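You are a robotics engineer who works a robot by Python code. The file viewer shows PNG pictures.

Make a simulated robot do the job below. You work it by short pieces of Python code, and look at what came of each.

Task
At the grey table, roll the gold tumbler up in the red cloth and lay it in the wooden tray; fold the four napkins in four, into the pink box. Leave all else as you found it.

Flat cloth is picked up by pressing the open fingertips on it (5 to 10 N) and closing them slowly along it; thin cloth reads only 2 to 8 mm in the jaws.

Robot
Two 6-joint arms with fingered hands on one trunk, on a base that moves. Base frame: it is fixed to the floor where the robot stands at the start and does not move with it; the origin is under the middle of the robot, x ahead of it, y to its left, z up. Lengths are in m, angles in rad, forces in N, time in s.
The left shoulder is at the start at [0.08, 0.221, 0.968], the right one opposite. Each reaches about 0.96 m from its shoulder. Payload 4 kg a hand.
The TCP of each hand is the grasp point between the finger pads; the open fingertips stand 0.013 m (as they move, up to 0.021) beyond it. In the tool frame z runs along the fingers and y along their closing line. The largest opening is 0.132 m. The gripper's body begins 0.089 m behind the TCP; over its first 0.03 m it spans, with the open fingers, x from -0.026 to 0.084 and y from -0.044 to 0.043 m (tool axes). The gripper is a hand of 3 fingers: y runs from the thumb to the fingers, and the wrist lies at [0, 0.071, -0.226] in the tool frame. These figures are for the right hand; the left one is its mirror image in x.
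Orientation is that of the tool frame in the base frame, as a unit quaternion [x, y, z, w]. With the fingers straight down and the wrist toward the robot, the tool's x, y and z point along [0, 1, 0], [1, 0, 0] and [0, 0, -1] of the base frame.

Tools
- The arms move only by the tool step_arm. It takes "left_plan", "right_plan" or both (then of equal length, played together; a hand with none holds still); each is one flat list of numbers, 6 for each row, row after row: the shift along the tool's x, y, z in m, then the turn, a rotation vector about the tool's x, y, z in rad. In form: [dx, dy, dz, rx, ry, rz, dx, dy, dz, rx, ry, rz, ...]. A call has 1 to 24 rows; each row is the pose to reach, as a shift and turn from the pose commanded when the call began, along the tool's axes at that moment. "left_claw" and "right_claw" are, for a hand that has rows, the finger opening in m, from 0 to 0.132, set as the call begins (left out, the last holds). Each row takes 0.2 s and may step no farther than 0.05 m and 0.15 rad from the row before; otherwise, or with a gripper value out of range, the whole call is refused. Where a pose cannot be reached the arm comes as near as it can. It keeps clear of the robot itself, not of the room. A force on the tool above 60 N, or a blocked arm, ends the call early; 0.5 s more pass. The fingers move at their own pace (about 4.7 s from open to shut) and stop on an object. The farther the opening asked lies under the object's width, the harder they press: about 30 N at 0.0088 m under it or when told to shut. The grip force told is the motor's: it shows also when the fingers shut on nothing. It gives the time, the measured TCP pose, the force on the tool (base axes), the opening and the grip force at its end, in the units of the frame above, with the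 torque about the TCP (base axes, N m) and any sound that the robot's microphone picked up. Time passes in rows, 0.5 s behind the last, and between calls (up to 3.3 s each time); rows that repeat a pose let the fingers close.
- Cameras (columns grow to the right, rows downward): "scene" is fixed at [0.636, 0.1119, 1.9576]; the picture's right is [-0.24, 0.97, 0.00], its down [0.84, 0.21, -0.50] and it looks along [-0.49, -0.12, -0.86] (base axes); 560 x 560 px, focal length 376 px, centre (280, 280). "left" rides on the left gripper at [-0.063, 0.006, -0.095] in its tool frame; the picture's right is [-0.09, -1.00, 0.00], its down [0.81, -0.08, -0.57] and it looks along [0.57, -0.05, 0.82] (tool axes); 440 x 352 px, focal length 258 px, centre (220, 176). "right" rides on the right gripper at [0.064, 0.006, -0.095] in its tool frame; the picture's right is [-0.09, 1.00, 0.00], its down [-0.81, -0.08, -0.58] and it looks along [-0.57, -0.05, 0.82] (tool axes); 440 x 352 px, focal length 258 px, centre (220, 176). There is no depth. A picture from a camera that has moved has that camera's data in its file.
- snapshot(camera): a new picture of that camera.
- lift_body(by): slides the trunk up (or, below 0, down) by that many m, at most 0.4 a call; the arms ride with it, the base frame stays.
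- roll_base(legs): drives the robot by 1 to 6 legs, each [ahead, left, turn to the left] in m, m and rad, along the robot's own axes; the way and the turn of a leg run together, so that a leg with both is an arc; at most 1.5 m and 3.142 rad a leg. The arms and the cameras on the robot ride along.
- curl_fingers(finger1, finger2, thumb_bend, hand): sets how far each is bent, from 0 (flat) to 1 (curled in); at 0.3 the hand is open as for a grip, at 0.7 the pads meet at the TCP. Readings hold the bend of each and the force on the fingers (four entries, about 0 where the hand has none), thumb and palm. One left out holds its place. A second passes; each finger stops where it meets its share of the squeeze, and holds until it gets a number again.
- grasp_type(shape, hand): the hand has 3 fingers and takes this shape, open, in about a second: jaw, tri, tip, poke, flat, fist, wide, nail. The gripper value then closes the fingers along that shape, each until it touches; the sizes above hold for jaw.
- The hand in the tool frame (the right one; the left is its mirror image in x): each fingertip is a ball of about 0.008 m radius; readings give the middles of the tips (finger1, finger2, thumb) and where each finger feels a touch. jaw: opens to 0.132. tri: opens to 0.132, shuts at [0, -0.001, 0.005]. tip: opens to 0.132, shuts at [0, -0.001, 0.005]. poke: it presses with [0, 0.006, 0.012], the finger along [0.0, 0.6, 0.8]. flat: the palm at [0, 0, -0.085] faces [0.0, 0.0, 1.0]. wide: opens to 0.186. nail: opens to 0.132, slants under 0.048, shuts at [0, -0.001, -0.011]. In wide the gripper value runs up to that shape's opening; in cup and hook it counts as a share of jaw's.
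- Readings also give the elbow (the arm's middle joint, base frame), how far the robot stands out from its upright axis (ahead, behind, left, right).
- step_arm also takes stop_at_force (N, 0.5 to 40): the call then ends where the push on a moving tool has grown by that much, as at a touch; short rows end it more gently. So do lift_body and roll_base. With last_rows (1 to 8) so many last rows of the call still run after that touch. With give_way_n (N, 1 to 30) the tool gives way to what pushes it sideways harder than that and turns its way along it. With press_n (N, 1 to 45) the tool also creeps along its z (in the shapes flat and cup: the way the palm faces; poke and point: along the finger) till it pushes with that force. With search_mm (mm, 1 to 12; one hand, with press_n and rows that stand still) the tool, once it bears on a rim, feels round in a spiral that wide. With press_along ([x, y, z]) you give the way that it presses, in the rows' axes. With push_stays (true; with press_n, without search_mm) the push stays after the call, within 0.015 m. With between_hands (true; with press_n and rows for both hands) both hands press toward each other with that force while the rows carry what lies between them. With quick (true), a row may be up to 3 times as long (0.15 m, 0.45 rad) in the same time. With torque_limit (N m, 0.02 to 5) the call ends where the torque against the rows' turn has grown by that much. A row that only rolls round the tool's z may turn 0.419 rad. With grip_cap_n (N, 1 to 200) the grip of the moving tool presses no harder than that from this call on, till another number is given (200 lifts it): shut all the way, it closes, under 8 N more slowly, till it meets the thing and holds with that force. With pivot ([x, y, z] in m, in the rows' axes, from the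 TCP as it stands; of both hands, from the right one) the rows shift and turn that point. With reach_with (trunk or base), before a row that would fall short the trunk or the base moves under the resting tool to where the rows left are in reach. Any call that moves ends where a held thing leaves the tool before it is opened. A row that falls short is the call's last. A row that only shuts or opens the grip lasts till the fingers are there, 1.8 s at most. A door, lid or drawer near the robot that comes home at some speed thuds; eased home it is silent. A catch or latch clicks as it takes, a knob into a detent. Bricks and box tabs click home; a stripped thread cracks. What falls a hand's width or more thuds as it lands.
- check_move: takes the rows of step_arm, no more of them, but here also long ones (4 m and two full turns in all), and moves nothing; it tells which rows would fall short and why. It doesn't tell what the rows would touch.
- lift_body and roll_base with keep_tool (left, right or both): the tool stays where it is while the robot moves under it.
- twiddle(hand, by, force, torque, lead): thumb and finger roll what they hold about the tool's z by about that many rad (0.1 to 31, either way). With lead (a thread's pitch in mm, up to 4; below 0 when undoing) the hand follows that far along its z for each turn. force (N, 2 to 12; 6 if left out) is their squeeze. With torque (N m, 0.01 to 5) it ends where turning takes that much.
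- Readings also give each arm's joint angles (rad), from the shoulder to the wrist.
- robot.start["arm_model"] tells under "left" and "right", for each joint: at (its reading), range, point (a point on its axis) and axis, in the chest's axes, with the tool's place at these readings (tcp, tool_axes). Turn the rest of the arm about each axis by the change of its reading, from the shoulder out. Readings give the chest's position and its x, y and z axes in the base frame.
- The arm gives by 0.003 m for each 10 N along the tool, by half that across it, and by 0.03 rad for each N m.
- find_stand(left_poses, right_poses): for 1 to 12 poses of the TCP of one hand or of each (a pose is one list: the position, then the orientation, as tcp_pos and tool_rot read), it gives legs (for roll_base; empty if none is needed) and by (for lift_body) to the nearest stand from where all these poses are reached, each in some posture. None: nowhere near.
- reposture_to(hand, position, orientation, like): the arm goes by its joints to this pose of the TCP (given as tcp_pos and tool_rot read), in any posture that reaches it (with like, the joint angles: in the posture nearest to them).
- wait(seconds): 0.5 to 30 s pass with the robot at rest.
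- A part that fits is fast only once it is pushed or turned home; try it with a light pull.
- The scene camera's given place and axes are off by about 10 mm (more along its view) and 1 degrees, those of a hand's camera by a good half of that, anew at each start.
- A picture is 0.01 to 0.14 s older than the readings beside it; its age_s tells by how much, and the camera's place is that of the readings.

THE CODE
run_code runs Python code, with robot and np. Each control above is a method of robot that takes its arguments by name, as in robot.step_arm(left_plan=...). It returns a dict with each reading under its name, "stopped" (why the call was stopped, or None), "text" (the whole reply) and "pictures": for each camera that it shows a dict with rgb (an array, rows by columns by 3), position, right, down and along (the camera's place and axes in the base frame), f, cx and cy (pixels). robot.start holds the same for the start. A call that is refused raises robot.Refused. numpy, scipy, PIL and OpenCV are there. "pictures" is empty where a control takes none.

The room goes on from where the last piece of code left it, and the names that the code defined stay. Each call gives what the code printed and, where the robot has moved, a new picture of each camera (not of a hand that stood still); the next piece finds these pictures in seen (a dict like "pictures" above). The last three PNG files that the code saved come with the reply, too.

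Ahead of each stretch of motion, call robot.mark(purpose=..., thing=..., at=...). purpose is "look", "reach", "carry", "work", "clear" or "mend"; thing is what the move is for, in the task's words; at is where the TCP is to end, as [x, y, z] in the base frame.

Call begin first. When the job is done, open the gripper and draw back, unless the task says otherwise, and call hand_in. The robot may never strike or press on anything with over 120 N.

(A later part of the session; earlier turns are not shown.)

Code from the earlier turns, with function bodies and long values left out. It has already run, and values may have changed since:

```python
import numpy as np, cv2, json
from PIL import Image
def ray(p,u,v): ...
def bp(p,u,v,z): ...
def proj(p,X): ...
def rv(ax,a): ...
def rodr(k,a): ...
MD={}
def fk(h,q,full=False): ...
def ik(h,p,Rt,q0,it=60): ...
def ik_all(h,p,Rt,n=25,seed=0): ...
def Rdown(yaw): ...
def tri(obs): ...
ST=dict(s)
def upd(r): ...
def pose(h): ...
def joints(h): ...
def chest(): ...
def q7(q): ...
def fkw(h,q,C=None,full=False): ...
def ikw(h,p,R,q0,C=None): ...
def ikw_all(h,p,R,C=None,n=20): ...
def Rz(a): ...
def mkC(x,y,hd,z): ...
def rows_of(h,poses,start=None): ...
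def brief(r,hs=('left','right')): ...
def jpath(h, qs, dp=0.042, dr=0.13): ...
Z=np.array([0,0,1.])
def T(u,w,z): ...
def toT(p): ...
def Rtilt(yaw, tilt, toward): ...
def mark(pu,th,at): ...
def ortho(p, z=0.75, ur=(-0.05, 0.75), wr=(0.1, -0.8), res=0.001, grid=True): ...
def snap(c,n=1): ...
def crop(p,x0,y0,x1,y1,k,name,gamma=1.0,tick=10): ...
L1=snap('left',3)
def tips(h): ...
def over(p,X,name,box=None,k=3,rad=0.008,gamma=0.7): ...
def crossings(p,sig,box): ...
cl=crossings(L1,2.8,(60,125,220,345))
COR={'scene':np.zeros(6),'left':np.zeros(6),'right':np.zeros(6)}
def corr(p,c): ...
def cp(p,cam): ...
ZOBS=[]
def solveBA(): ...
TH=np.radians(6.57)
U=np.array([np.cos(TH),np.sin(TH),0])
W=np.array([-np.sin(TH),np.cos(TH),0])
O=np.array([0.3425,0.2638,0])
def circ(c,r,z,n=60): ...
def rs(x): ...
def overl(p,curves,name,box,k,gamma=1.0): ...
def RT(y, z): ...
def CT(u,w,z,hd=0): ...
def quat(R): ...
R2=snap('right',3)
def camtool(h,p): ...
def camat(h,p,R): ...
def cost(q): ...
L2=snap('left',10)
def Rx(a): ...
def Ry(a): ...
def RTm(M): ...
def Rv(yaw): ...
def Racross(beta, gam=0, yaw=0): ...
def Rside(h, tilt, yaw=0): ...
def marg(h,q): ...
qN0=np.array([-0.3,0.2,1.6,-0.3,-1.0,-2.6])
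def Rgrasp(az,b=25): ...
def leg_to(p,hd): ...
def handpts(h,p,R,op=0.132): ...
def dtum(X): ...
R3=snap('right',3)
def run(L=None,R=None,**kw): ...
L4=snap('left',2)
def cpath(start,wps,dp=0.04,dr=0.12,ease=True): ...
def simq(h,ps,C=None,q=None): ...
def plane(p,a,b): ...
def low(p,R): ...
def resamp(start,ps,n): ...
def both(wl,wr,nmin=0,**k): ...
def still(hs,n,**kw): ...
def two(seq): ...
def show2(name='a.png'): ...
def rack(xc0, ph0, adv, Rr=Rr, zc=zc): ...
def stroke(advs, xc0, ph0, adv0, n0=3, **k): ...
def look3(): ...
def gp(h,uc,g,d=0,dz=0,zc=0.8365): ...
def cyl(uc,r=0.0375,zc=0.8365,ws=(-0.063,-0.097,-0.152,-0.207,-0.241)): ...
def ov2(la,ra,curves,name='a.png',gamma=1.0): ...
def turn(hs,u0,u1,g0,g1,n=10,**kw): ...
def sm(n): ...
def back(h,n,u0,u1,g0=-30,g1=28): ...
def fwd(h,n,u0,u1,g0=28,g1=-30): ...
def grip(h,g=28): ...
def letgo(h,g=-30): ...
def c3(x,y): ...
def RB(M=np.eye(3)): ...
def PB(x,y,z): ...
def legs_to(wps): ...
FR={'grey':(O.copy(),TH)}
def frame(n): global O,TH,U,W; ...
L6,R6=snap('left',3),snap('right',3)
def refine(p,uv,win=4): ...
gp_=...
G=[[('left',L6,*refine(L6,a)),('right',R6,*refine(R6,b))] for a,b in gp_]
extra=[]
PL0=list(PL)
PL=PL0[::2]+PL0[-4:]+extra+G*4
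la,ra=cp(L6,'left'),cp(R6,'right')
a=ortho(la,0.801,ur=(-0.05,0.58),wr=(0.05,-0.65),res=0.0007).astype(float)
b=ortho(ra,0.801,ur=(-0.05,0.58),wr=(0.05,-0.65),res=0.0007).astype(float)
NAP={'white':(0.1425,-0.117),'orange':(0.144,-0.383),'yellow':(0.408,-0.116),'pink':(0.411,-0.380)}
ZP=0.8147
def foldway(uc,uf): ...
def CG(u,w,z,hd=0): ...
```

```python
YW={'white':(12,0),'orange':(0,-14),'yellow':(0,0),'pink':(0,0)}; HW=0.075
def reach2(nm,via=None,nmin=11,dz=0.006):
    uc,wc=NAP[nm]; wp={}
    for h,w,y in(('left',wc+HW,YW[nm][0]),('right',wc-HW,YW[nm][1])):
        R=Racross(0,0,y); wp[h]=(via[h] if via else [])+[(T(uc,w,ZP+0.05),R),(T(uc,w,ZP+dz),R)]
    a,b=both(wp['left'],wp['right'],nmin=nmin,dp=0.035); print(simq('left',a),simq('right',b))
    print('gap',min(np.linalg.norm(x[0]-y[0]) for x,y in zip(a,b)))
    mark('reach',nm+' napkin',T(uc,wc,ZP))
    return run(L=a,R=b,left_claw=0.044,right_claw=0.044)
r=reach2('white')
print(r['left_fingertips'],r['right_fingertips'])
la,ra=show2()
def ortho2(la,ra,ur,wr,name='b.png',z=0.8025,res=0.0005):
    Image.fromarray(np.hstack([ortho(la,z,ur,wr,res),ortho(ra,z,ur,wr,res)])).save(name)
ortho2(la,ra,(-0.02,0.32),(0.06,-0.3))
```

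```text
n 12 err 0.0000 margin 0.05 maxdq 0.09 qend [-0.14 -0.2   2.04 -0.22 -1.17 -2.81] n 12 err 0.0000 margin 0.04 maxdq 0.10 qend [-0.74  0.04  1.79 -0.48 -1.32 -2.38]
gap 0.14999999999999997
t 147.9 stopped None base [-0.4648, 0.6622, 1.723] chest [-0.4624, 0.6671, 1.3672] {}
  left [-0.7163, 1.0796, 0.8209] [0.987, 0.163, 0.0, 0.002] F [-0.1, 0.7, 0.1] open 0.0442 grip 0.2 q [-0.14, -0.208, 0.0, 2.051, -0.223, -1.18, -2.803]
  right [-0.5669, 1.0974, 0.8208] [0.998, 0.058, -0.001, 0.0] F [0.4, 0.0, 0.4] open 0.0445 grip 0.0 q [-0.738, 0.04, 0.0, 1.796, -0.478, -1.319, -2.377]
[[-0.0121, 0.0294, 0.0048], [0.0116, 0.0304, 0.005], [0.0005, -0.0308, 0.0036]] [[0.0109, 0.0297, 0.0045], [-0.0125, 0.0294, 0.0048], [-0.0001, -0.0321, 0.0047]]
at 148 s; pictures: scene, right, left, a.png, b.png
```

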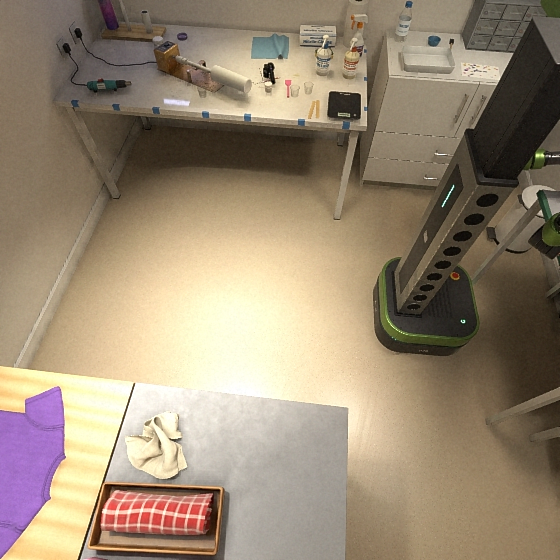

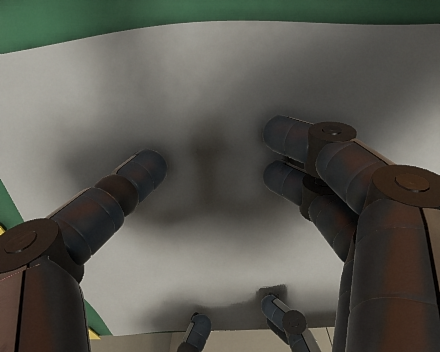

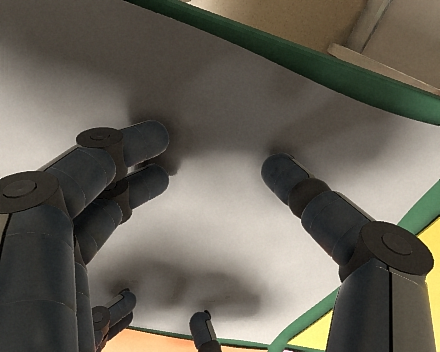

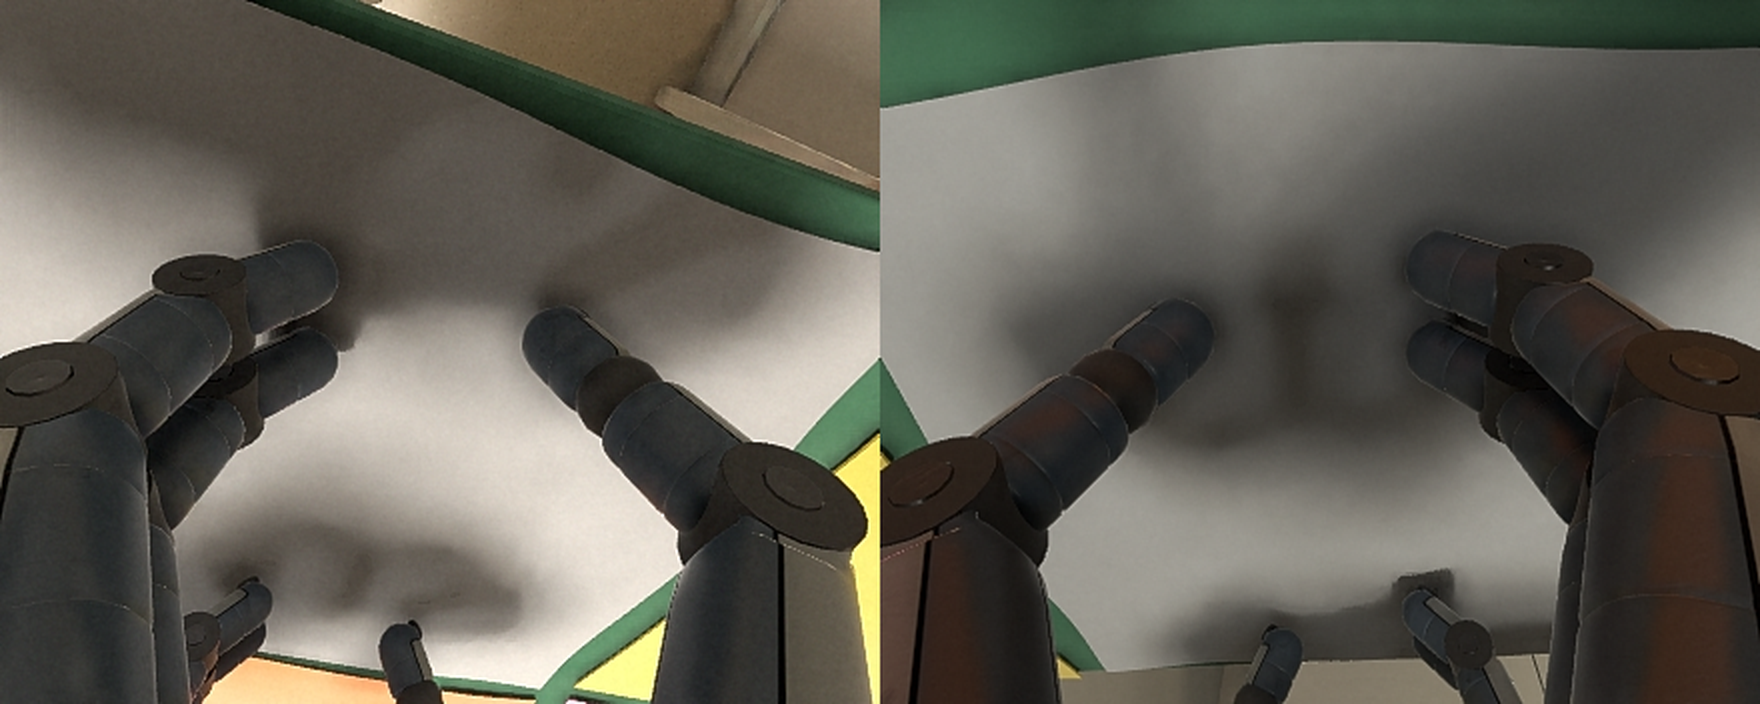

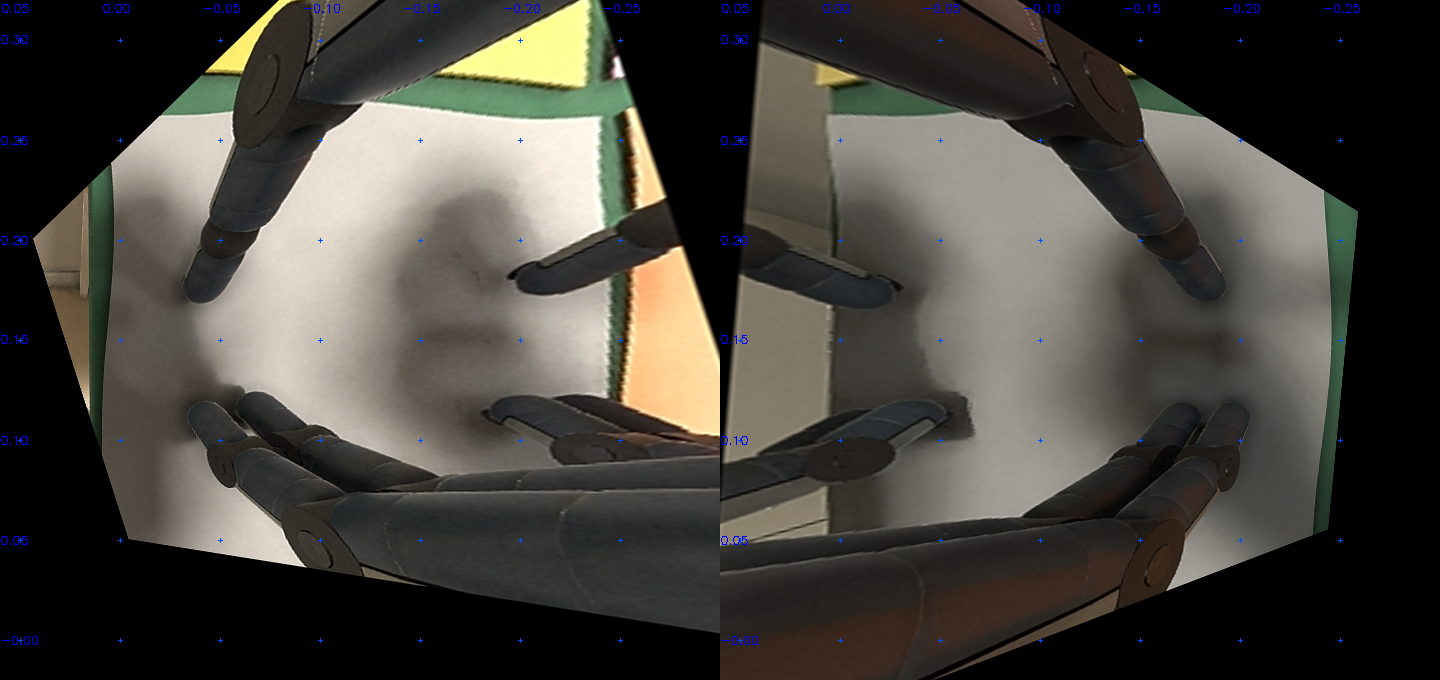

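```python
def level(h,R):
    t=np.array(ST[h+'_fingertips']); a=np.arctan2(t[:2,2].mean()-t[2,2],t[:2,1].mean()-t[2,1])
    return R@Rx(-a)
def pinch(hs,poses,name,at):
    mark('work',name,at)
    pl={h:[(poses[h][0]+Z*0.002,level(h,poses[h][1]))]*5 for h in hs}
    r=run(L=pl.get('left'),R=pl.get('right'),press_n=6)
    for h in hs: print(h,toT(tips(h)).round(4).tolist())
    r=still(hs,8,press_n=6,grip_cap_n=10,**{h+'_claw':0.0 for h in hs})
    for h in hs: print(h,ST[h+'_fingertips'])
    return r
def pinch2(nm,du=0):
    uc,wc=NAP[nm]
    return pinch(['left','right'],{h:(T(uc+du,w,ZP),Racross(0,0,y)) for h,w,y in(('left',wc+HW,YW[nm][0]),('right',wc-HW,YW[nm][1]))},nm+' napkin',T(uc,wc,ZP))
r=pinch2('white',-0.001)
la,ra=show2()
```

```text
t 149.2 stopped None base [-0.4648, 0.6622, 1.723] chest [-0.4621, 0.6655, 1.3674] {}
  left [-0.715, 1.0805, 0.8144] [0.987, 0.162, 0.0, 0.005] F [-0.2, 0.3, 7.4] open 0.044 grip 0.1 q [-0.141, -0.201, 0.0, 2.025, -0.22, -1.169, -2.805]
  right [-0.5669, 1.0963, 0.8139] [0.998, 0.058, -0.003, 0.001] F [-0.2, -1.0, 7.3] open 0.0448 grip 0.1 q [-0.737, 0.037, 0.0, 1.777, -0.476, -1.302, -2.368]
left [[0.111, -0.0372, 0.8099], [0.115, -0.0606, 0.8097], [0.1715, -0.0364, 0.81]]
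right [[0.1114, -0.2027, 0.8094], [0.1117, -0.1793, 0.8092], [0.1732, -0.1916, 0.8091]]
t 155.7 stopped None base [-0.4647, 0.6622, 1.723] chest [-0.4618, 0.666, 1.3673] {}
  left [-0.7147, 1.0808, 0.8127] [0.987, 0.161, 0.001, 0.008] F [-0.3, 2.3, 5.3] open 0.0 grip 10.1 q [-0.14, -0.199, 0.0, 2.019, -0.216, -1.169, -2.806]
  right [-0.5666, 1.0963, 0.8133] [0.998, 0.057, 0.0, 0.0] F [2.0, -3.0, 6.4] open 0.0 grip 9.8 q [-0.74, 0.038, 0.0, 1.775, -0.483, -1.304, -2.365]
left [[-0.0115, 0.0014, 0.0038], [0.0119, 0.0016, 0.004], [0.0007, -0.0063, 0.002]]
right [[0.0118, 0.0038, 0.0051], [-0.0122, 0.0051, 0.0048], [0.0001, -0.0017, 0.0014]]
at 156 s; pictures: scene, right, left, a.png
```

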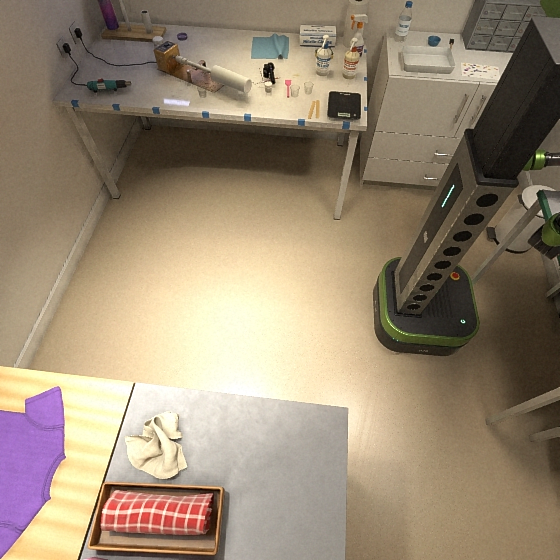

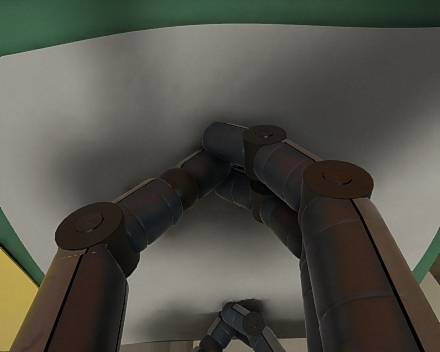

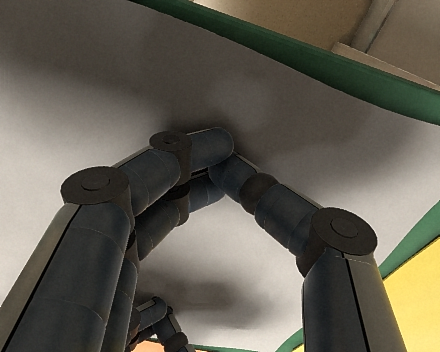

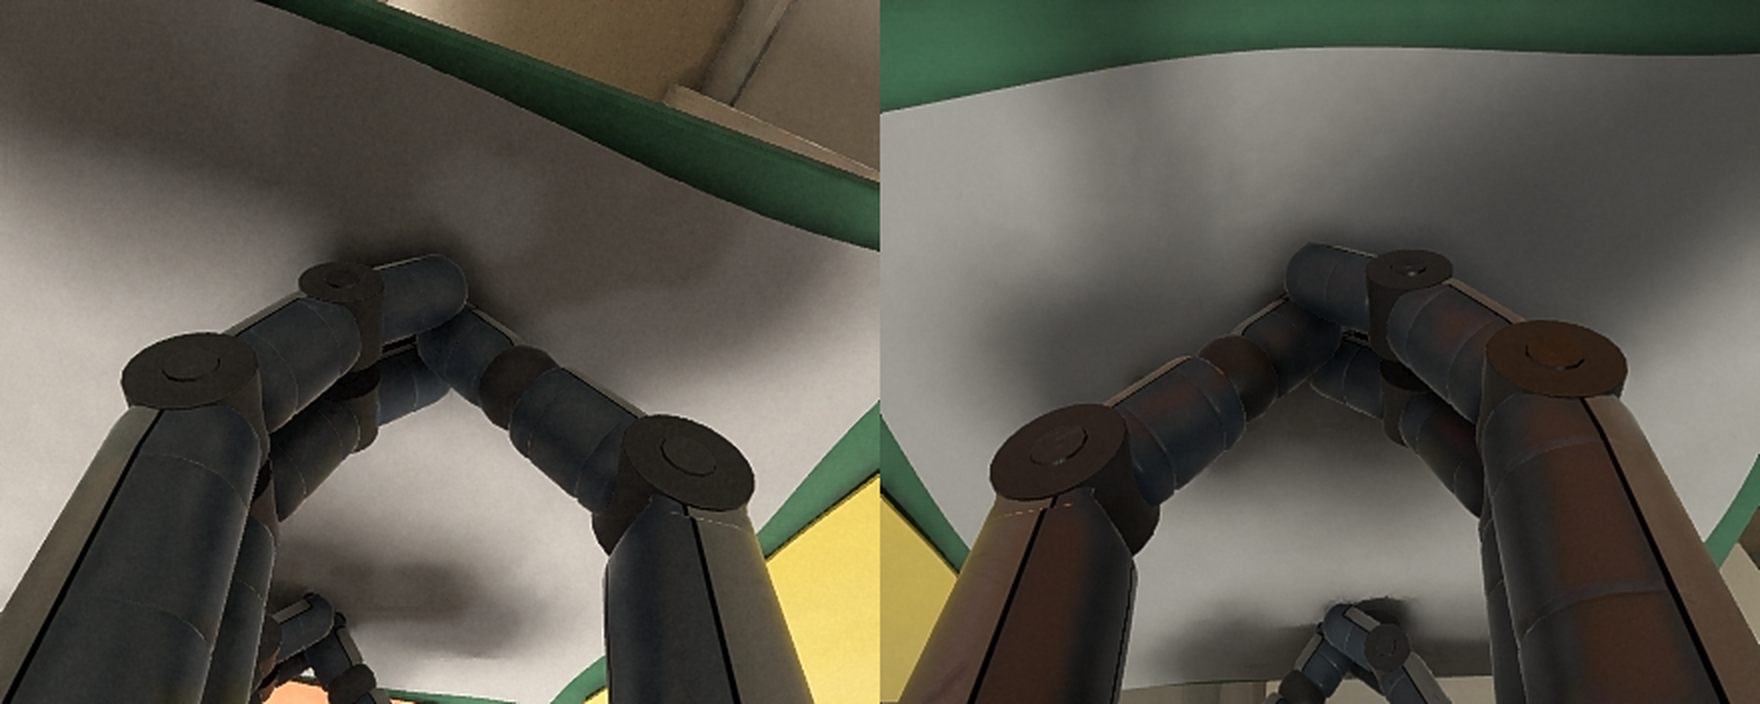

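```python
print(r['text'])
ortho2(la,ra,(-0.02,0.32),(0.06,-0.3))
crop(cp(snap('right',6),'right'),120,60,330,260,5,'c.png',0.6)
```

```text
time: 155.7
left_tcp_pos: [-0.7147, 1.0808, 0.8127]
left_tool_rot: [0.987, 0.161, 0.001, 0.008]
left_force: [-0.3, 2.3, 5.3]
left_mean force: [-0.23, 1.84, 5.76]
left_wrist_torque: [-0.03, 0.01, 0.01]
left_opening: 0.0
left_grasp_force: 10.1
left_shape: jaw
left_bend: [0.73, 0.73, 0.73]
left_finger forces: [0.0, 0.0, 0.0, 0.0, 0.1, 0.0]
left_fingertips: [[-0.0115, 0.0014, 0.0038], [0.0119, 0.0016, 0.004], [0.0007, -0.0063, 0.002]]
left_joint angles: [-0.14, -0.199, 0.0, 2.019, -0.216, -1.169, -2.806]
left_elbow: [-0.691, 0.676, 0.992]
right_tcp_pos: [-0.5666, 1.0963, 0.8133]
right_tool_rot: [0.998, 0.057, 0.0, 0.0]
right_force: [2.0, -3.0, 6.4]
right_mean force: [1.35, -2.14, 5.26]
right_wrist_torque: [-0.07, -0.05, -0.02]
right_opening: 0.0
right_grasp_force: 9.8
right_shape: tip
right_bend: [0.72, 0.71, 0.7]
right_finger forces: [0.1, 0.0, 0.0, 0.1, 0.0, 0.0]
right_fingertips: [[0.0118, 0.0038, 0.0051], [-0.0122, 0.0051, 0.0048], [0.0001, -0.0017, 0.0014]]
right_joint angles: [-0.74, 0.038, 0.0, 1.775, -0.483, -1.304, -2.365]
right_elbow: [-0.295, 0.809, 0.994]
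left joints allow a turn about the tool's z of: [0.0, -1.396]
right joints allow a turn about the tool's z of: [0.873, -0.524]
trunk travel left (down, up): [-0.62, 0.22]
robot x, y, heading: [-0.4647, 0.6622, 1.723]
stands out: [0.5, 0.29, 0.3, 0.32]
chest position: [-0.4618, 0.666, 1.3673]
chest axes: [[-0.1435, 0.9896, -0.0006], [-0.9897, -0.1435, -0.0002], [-0.0003, 0.0005, 1.0]]
at 156 s; pictures: b.png, c.png
```

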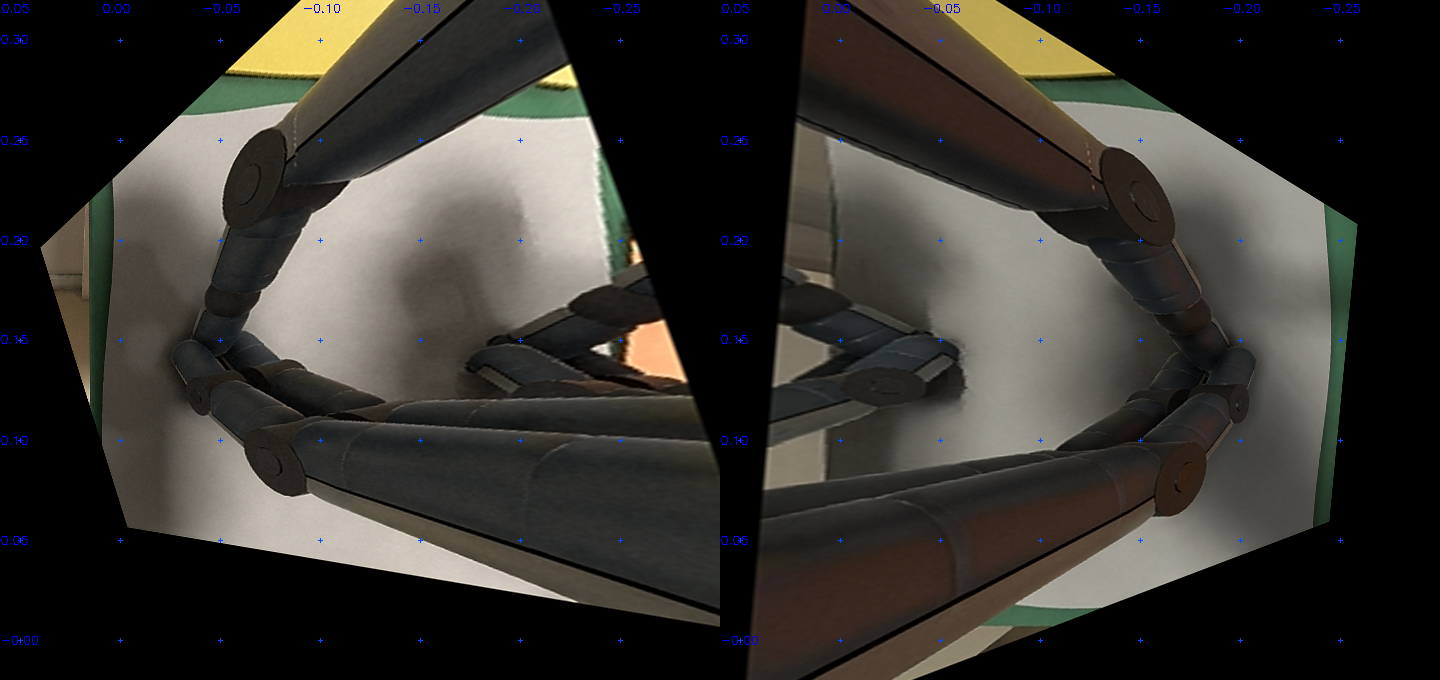

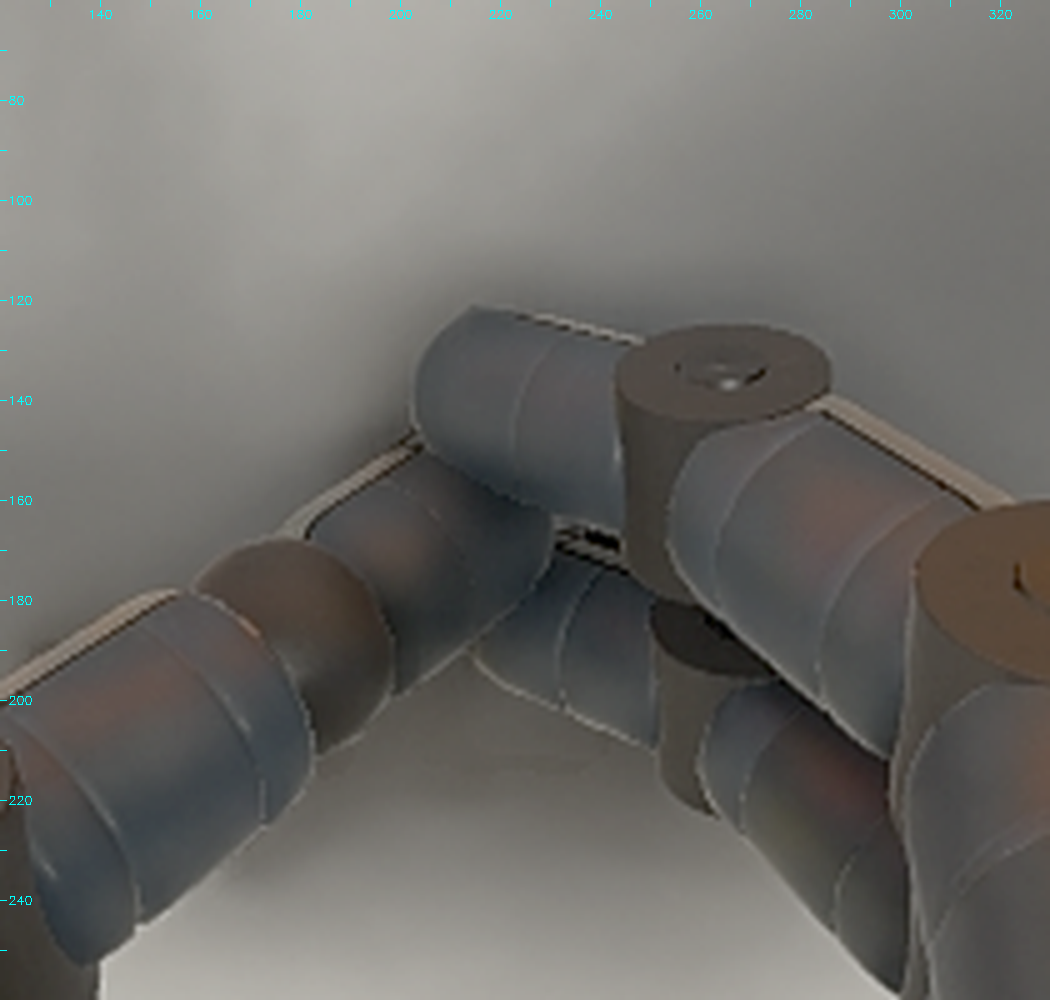

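```python
import time
la0,ra0=cp(snap('left',3),'left'),cp(snap('right',3),'right')
mark('mend','white napkin',T(0.135,-0.117,ZP))
pl={h:[(pose(h)[0]-U*x,pose(h)[1]) for x in (0.002,0.004,0.006,0.006)] for h in('left','right')}
t0=time.time(); r=run(L=pl['left'],R=pl['right'],press_n=5); print(time.time()-t0)
for h in pl: print(h,Rz(-TH)@np.array(r[h+'_force']),toT(tips(h)).round(4).tolist(),r.get(h+'_touch'))
la,ra=cp(snap('left',3),'left'),cp(snap('right',3),'right')
Image.fromarray(np.hstack([ortho(la0,0.8025,(0.2,0.32),(0.0,-0.28),0.0004),ortho(la,0.8025,(0.2,0.32),(0.0,-0.28),0.0004)])).save('a.png')
ortho2(la,ra,(-0.02,0.32),(0.06,-0.3))
```

```text
t 156.9 stopped None base [-0.4648, 0.6623, 1.723] chest [-0.4622, 0.667, 1.3673] {}
  left [-0.7137, 1.0759, 0.8128] [0.987, 0.161, 0.001, 0.007] F [-0.9, 3.4, 4.2] open 0.0 grip 10.4 q [-0.143, -0.215, 0.0, 2.033, -0.22, -1.168, -2.801]
  right [-0.5659, 1.0922, 0.8128] [0.998, 0.057, -0.001, -0.002] F [0.1, 2.6, 5.0] open 0.0 grip 10.5 q [-0.749, 0.024, 0.0, 1.789, -0.489, -1.302, -2.354]
1.257718801498413
left [3.4806 0.5051 4.2   ] [[0.1338, -0.0327, 0.809], [0.1385, -0.0556, 0.8088], [0.1439, -0.043, 0.8107]] None
right [ 2.5715 -0.3968  5.    ] [[0.1349, -0.2037, 0.8089], [0.1318, -0.1801, 0.808], [0.1389, -0.1922, 0.8102]] None
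at 157 s; pictures: scene, right, left, a.png, b.png
```

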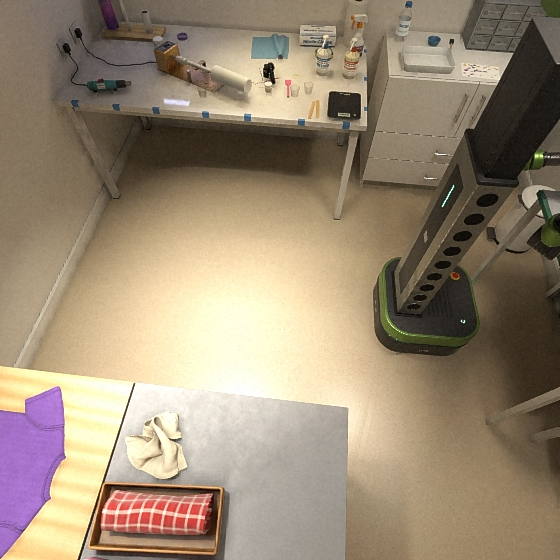

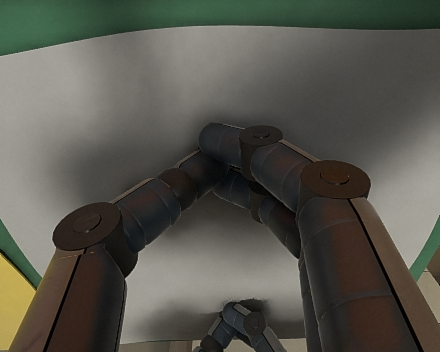

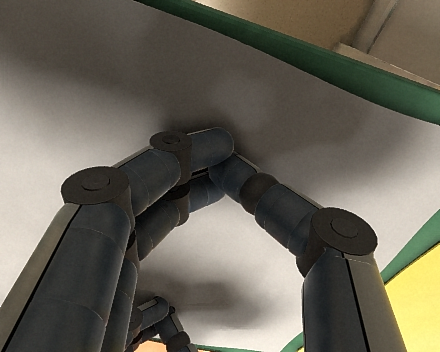

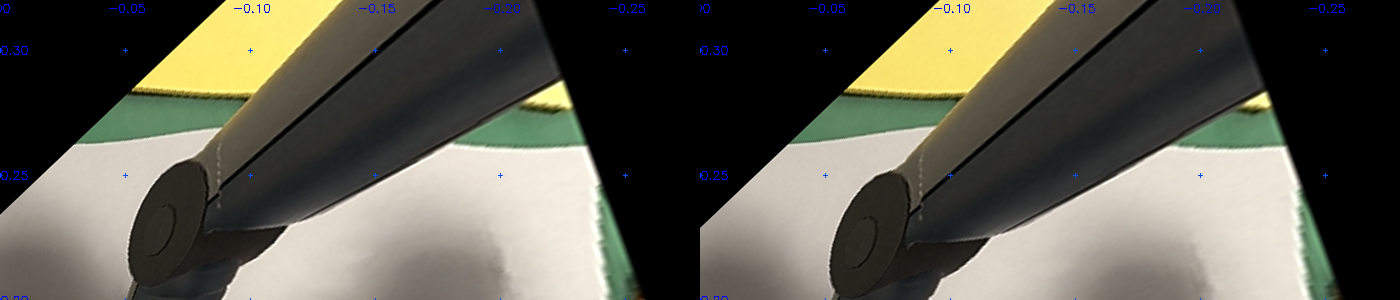

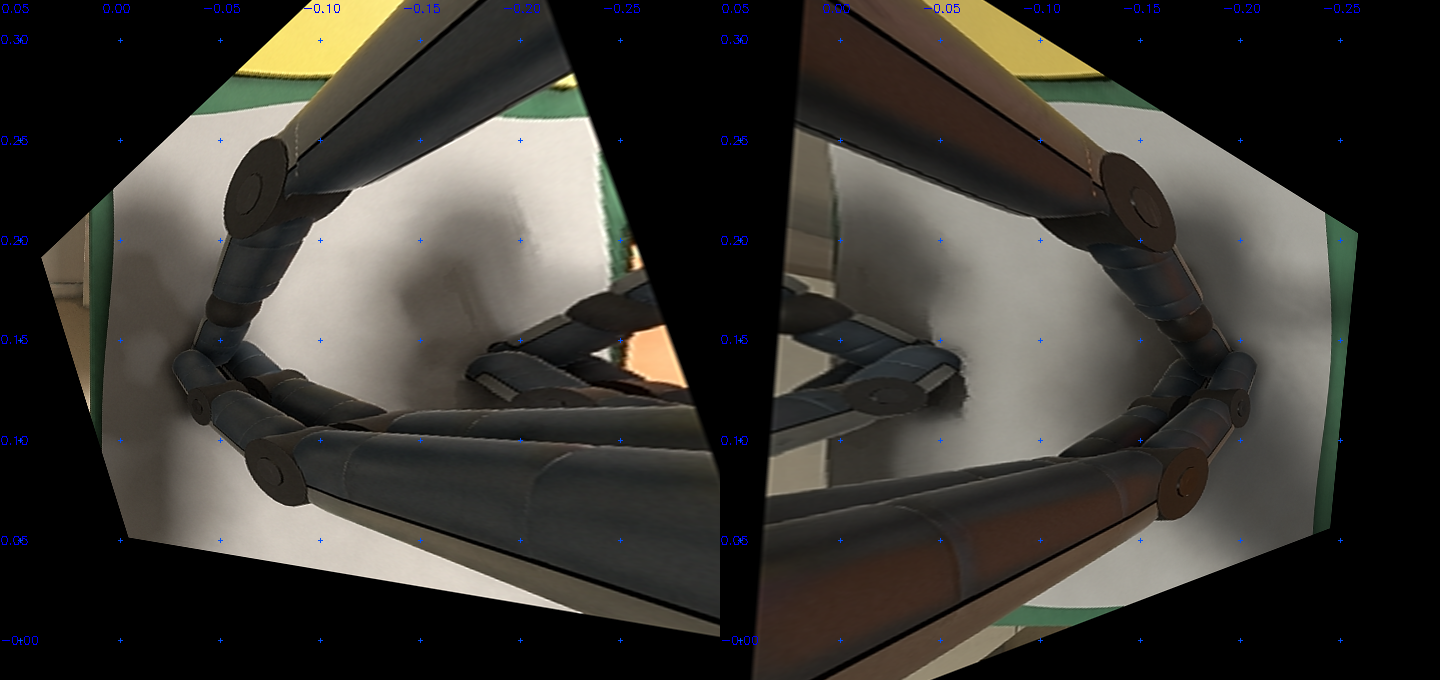

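```python
uc,wc=NAP['white']; uc-=0.001
PO={h:(T(uc,w,ZP),Racross(0,0,y)) for h,w,y in(('left',wc+HW,12),('right',wc-HW,0))}
mark('mend','white napkin',T(uc,wc,ZP))
pl={h:[(PO[h][0]+Z*z,PO[h][1]) for z in [0.008]*12+[0.006]*4] for h in PO}
r=run(L=pl['left'],R=pl['right'],left_claw=0.11,right_claw=0.11,grip_cap_n=200)
print(r['left_fingertips'],r['right_fingertips'])
pl={h:[(PO[h][0]+Z*0.002,level(h,PO[h][1]))]*6 for h in PO}
r=run(L=pl['left'],R=pl['right'],press_n=9)
for h in PO: print(h,toT(tips(h)).round(4).tolist(),r.get(h+'_touch'),r[h+'_finger forces'])
t0=time.time(); r=still(['left','right'],5,press_n=9,left_claw=0.085,right_claw=0.085); print(time.time()-t0)
for h in PO: print(h,toT(tips(h)).round(4).tolist(),r.get(h+'_touch'),r[h+'_finger forces'])
la,ra=show2()
```

```text
t 160.1 stopped None base [-0.4648, 0.6622, 1.723] chest [-0.4624, 0.6671, 1.3672] {}
  left [-0.7161, 1.0773, 0.8184] [0.987, 0.161, 0.001, 0.003] F [0.4, 0.5, -0.5] open 0.11 grip 0.1 q [-0.136, -0.215, 0.0, 2.047, -0.216, -1.175, -2.81]
  right [-0.5674, 1.0954, 0.8187] [0.998, 0.058, -0.001, 0.0] F [0.2, 0.0, 0.2] open 0.1103 grip 0.1 q [-0.744, 0.037, 0.0, 1.794, -0.482, -1.316, -2.37]
[[-0.0113, 0.0635, 0.0048], [0.0122, 0.0639, 0.0053], [0.0007, -0.0647, 0.0041]] [[0.0122, 0.0629, 0.0048], [-0.0124, 0.0636, 0.0046], [-0.0001, -0.0637, 0.0047]]
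t 162.0 stopped None base [-0.4648, 0.6622, 1.721] chest [-0.4618, 0.6658, 1.3673] {}
  left [-0.716, 1.0802, 0.8125] [0.987, 0.16, 0.002, 0.005] F [-1.7, 1.3, 8.6] open 0.1092 grip 0.2 q [-0.134, -0.204, 0.0, 2.021, -0.211, -1.162, -2.812]
  right [-0.5664, 1.0968, 0.8121] [0.998, 0.058, 0.002, 0.006] F [0.9, 1.2, 8.7] open 0.1092 grip 0.1 q [-0.735, 0.045, 0.0, 1.766, -0.473, -1.309, -2.374]
left [[0.0776, -0.0439, 0.8083], [0.0821, -0.0669, 0.8079], [0.2056, -0.0293, 0.8077]] [None, [0.011, 0.0678, 0.0128], [-0.0007, -0.0657, 0.0115]] [0.0, 7.5, 0.1, 0.0, 1.3, 0.0]
right [[0.0786, -0.2047, 0.8081], [0.0779, -0.1801, 0.8082], [0.2052, -0.1917, 0.8075]] [[0.0106, 0.0674, 0.013], [-0.0124, 0.0678, 0.0129], [-0.0001, -0.0654, 0.0116]] [1.8, 5.7, 0.0, 0.0, 0.9, 0.1]
t 163.4 stopped stopped in row 1 (right hand): the held thing left the tool; the commanded pose is now the measured one base [-0.4648, 0.6622, 1.721] chest [-0.4624, 0.6667, 1.3669] {}
  left [-0.716, 1.0806, 0.8133] [0.987, 0.161, 0.001, 0.007] F [0.7, -0.6, 2.3] open 0.0479 grip 20.6 q [-0.136, -0.202, 0.0, 2.025, -0.215, -1.169, -2.81]
  right [-0.5668, 1.0955, 0.8132] [0.998, 0.058, 0.001, 0.005] F [0.4, -1.4, 3.0] open 0.0904 grip 0.0 q [-0.738, 0.04, 0.0, 1.775, -0.475, -1.312, -2.372]
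1.3700931072235107
left [[0.1074, -0.037, 0.809], [0.1129, -0.0603, 0.8081], [0.1692, -0.0363, 0.8115]] [[-0.0117, 0.0328, 0.0138], [0.011, 0.0325, 0.0139], None] [2.0, 0.5, 0.0, 0.0, 0.0, 0.0]
right [[0.0828, -0.2044, 0.8083], [0.0851, -0.1804, 0.8091], [0.1932, -0.1919, 0.8092]] [None, None, [-0.0001, -0.0584, 0.0134]] [0.0, 0.1, 0.0, 0.0, 2.8, 0.1]
at 164 s; pictures: scene, right, left, a.png
```

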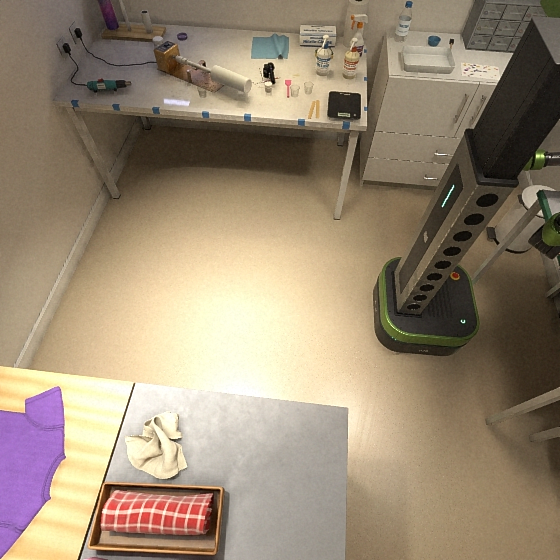

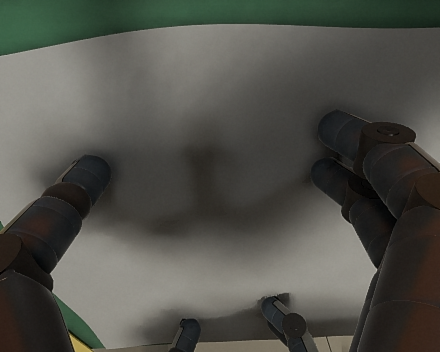

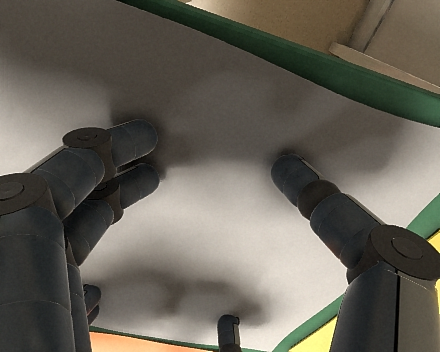

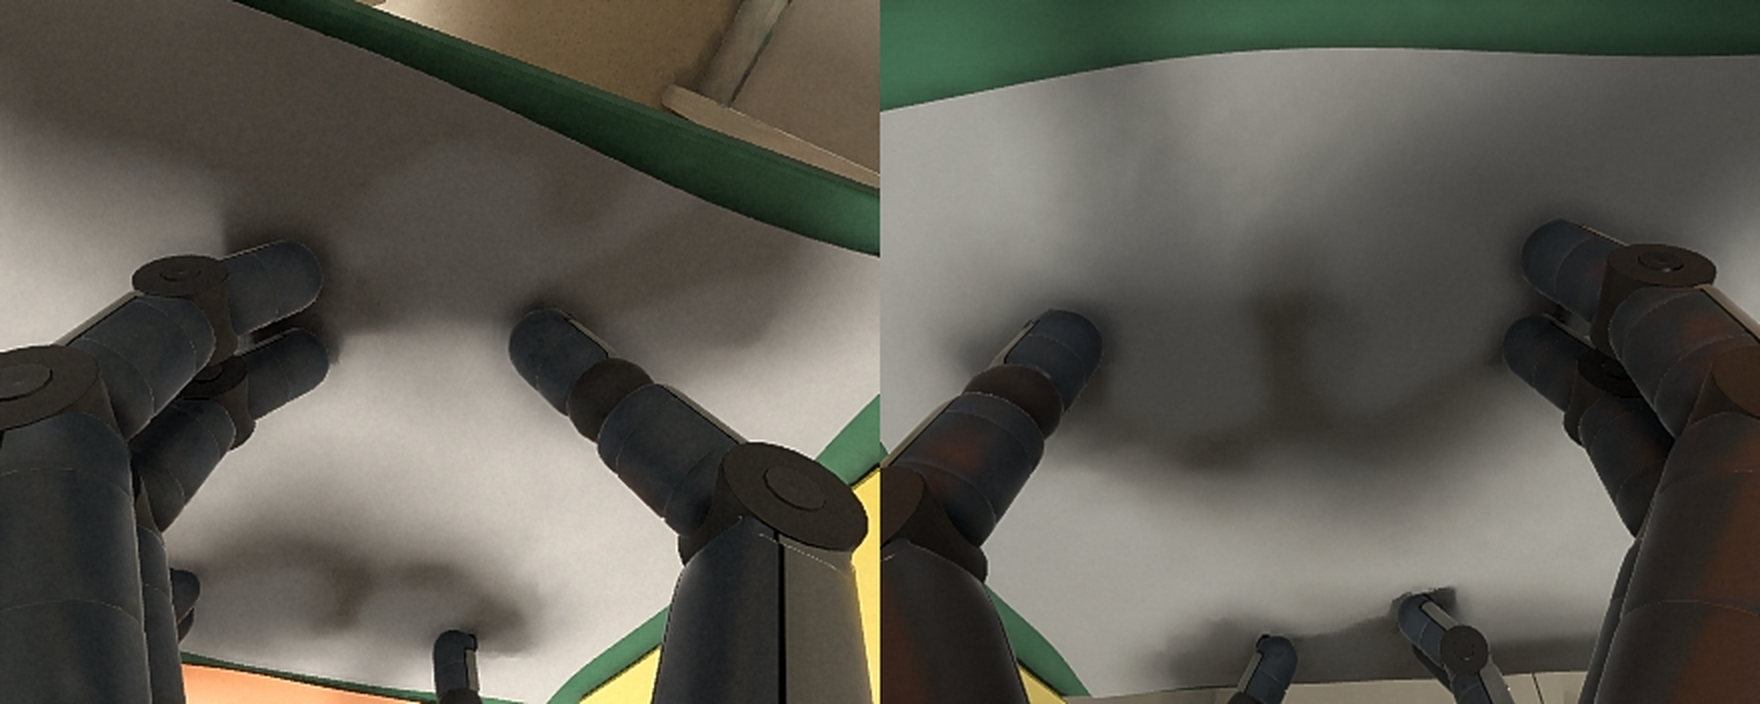

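```python
frame('grey')
l4=cp(L4,'left')
def onplane(p,u,v,uu):
    o,d=ray(p,u,v); t=(uu-toT(o)[0])/(d@U); return toT(o+t*d)
for nm,uv in [('rail end brown',(172,228)),('brown fold a',(177,230)),('brown fold b',(231,294)),('brown low a',(197,204)),('brown low b',(254,258)),('black fold a',(250,314)),('black low a',(278,276)),('yellow fold a',(137,133)),('yellow fold b',(171,169)),('yellow low a',(147,84)),('yellow low b',(190,98)),('pink a',(104,115)),('teal a',(83,100)),('bracket wall',(205,173))]:
    print(nm,[onplane(l4,*uv,uu).round(3).tolist() for uu in (0.53,0.56,0.62)])
def wallview(p,uu,wr=(0.1,-1.5),zr=(0.8,1.6),res=0.0012):
    ws=np.arange(wr[0],wr[1],-res); zs=np.arange(zr[1],zr[0],-res); zz,ww=np.meshgrid(zs,ws,indexing='ij')
    X=O+uu*U+ww[...,None]*W+zz[...,None]*Z; uv=proj(p,X.reshape(-1,3)).reshape(zz.shape+(2,)).astype(np.float32)
    uv[((X-p['position'])@p['along'])<=0]=-100
    im=cv2.remap(np.ascontiguousarray(p['rgb']),uv[...,0]-0.5,uv[...,1]-0.5,cv2.INTER_CUBIC)
    for z in np.arange(np.ceil(zr[0]*10)/10,zr[1],0.1):
        cv2.putText(im,'%.1f'%z,(0,int((zr[1]-z)/res)+4),0,0.4,(0,0,255),1)
        for w in np.arange(np.floor(wr[0]*10)/10,wr[1],-0.1): cv2.drawMarker(im,(int((wr[0]-w)/res),int((zr[1]-z)/res)),(0,80,255),cv2.MARKER_CROSS,5,1)
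    for w in np.arange(np.floor(wr[0]*10)/10,wr[1],-0.1): cv2.putText(im,'%.1f'%w,(int((wr[0]-w)/res)-14,12),0,0.4,(0,0,255),1)
    return im
Image.fromarray(wallview(l4,0.54)).save('a.png')
crop(l4,150,180,360,352,6,'b.png',1.0)
crop(cp(L2,'left'),130,0,300,50,8,'c.png')
frame('green')
```

```text
rail end brown [[0.53, -0.617, 1.416], [0.56, -0.648, 1.446], [0.62, -0.712, 1.505]]
brown fold a [[0.53, -0.594, 1.407], [0.56, -0.624, 1.436], [0.62, -0.685, 1.494]]
brown fold b [[0.53, -0.356, 1.423], [0.56, -0.37, 1.453], [0.62, -0.399, 1.514]]
brown low a [[0.53, -0.551, 1.291], [0.56, -0.579, 1.312], [0.62, -0.633, 1.355]]
brown low b [[0.53, -0.341, 1.299], [0.56, -0.354, 1.321], [0.62, -0.381, 1.365]]
black fold a [[0.53, -0.293, 1.422], [0.56, -0.304, 1.452], [0.62, -0.324, 1.512]]
black low a [[0.53, -0.277, 1.293], [0.56, -0.286, 1.315], [0.62, -0.305, 1.358]]
yellow fold a [[0.53, -0.919, 1.232], [0.56, -0.97, 1.249], [0.62, -1.074, 1.285]]
yellow fold b [[0.53, -0.693, 1.257], [0.56, -0.73, 1.277], [0.62, -0.803, 1.315]]
yellow low a [[0.53, -0.921, 1.066], [0.56, -0.972, 1.072], [0.62, -1.076, 1.085]]
yellow low b [[0.53, -0.695, 1.046], [0.56, -0.732, 1.052], [0.62, -0.805, 1.062]]
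pink a [[0.53, -1.197, 1.261], [0.56, -1.267, 1.28], [0.62, -1.408, 1.319]]
teal a [[0.53, -1.446, 1.271], [0.56, -1.533, 1.291], [0.62, -1.706, 1.331]]
bracket wall [[0.53, -0.558, 1.201], [0.56, -0.586, 1.217], [0.62, -0.642, 1.248]]
at 164 s; pictures: a.png, b.png, c.png
```

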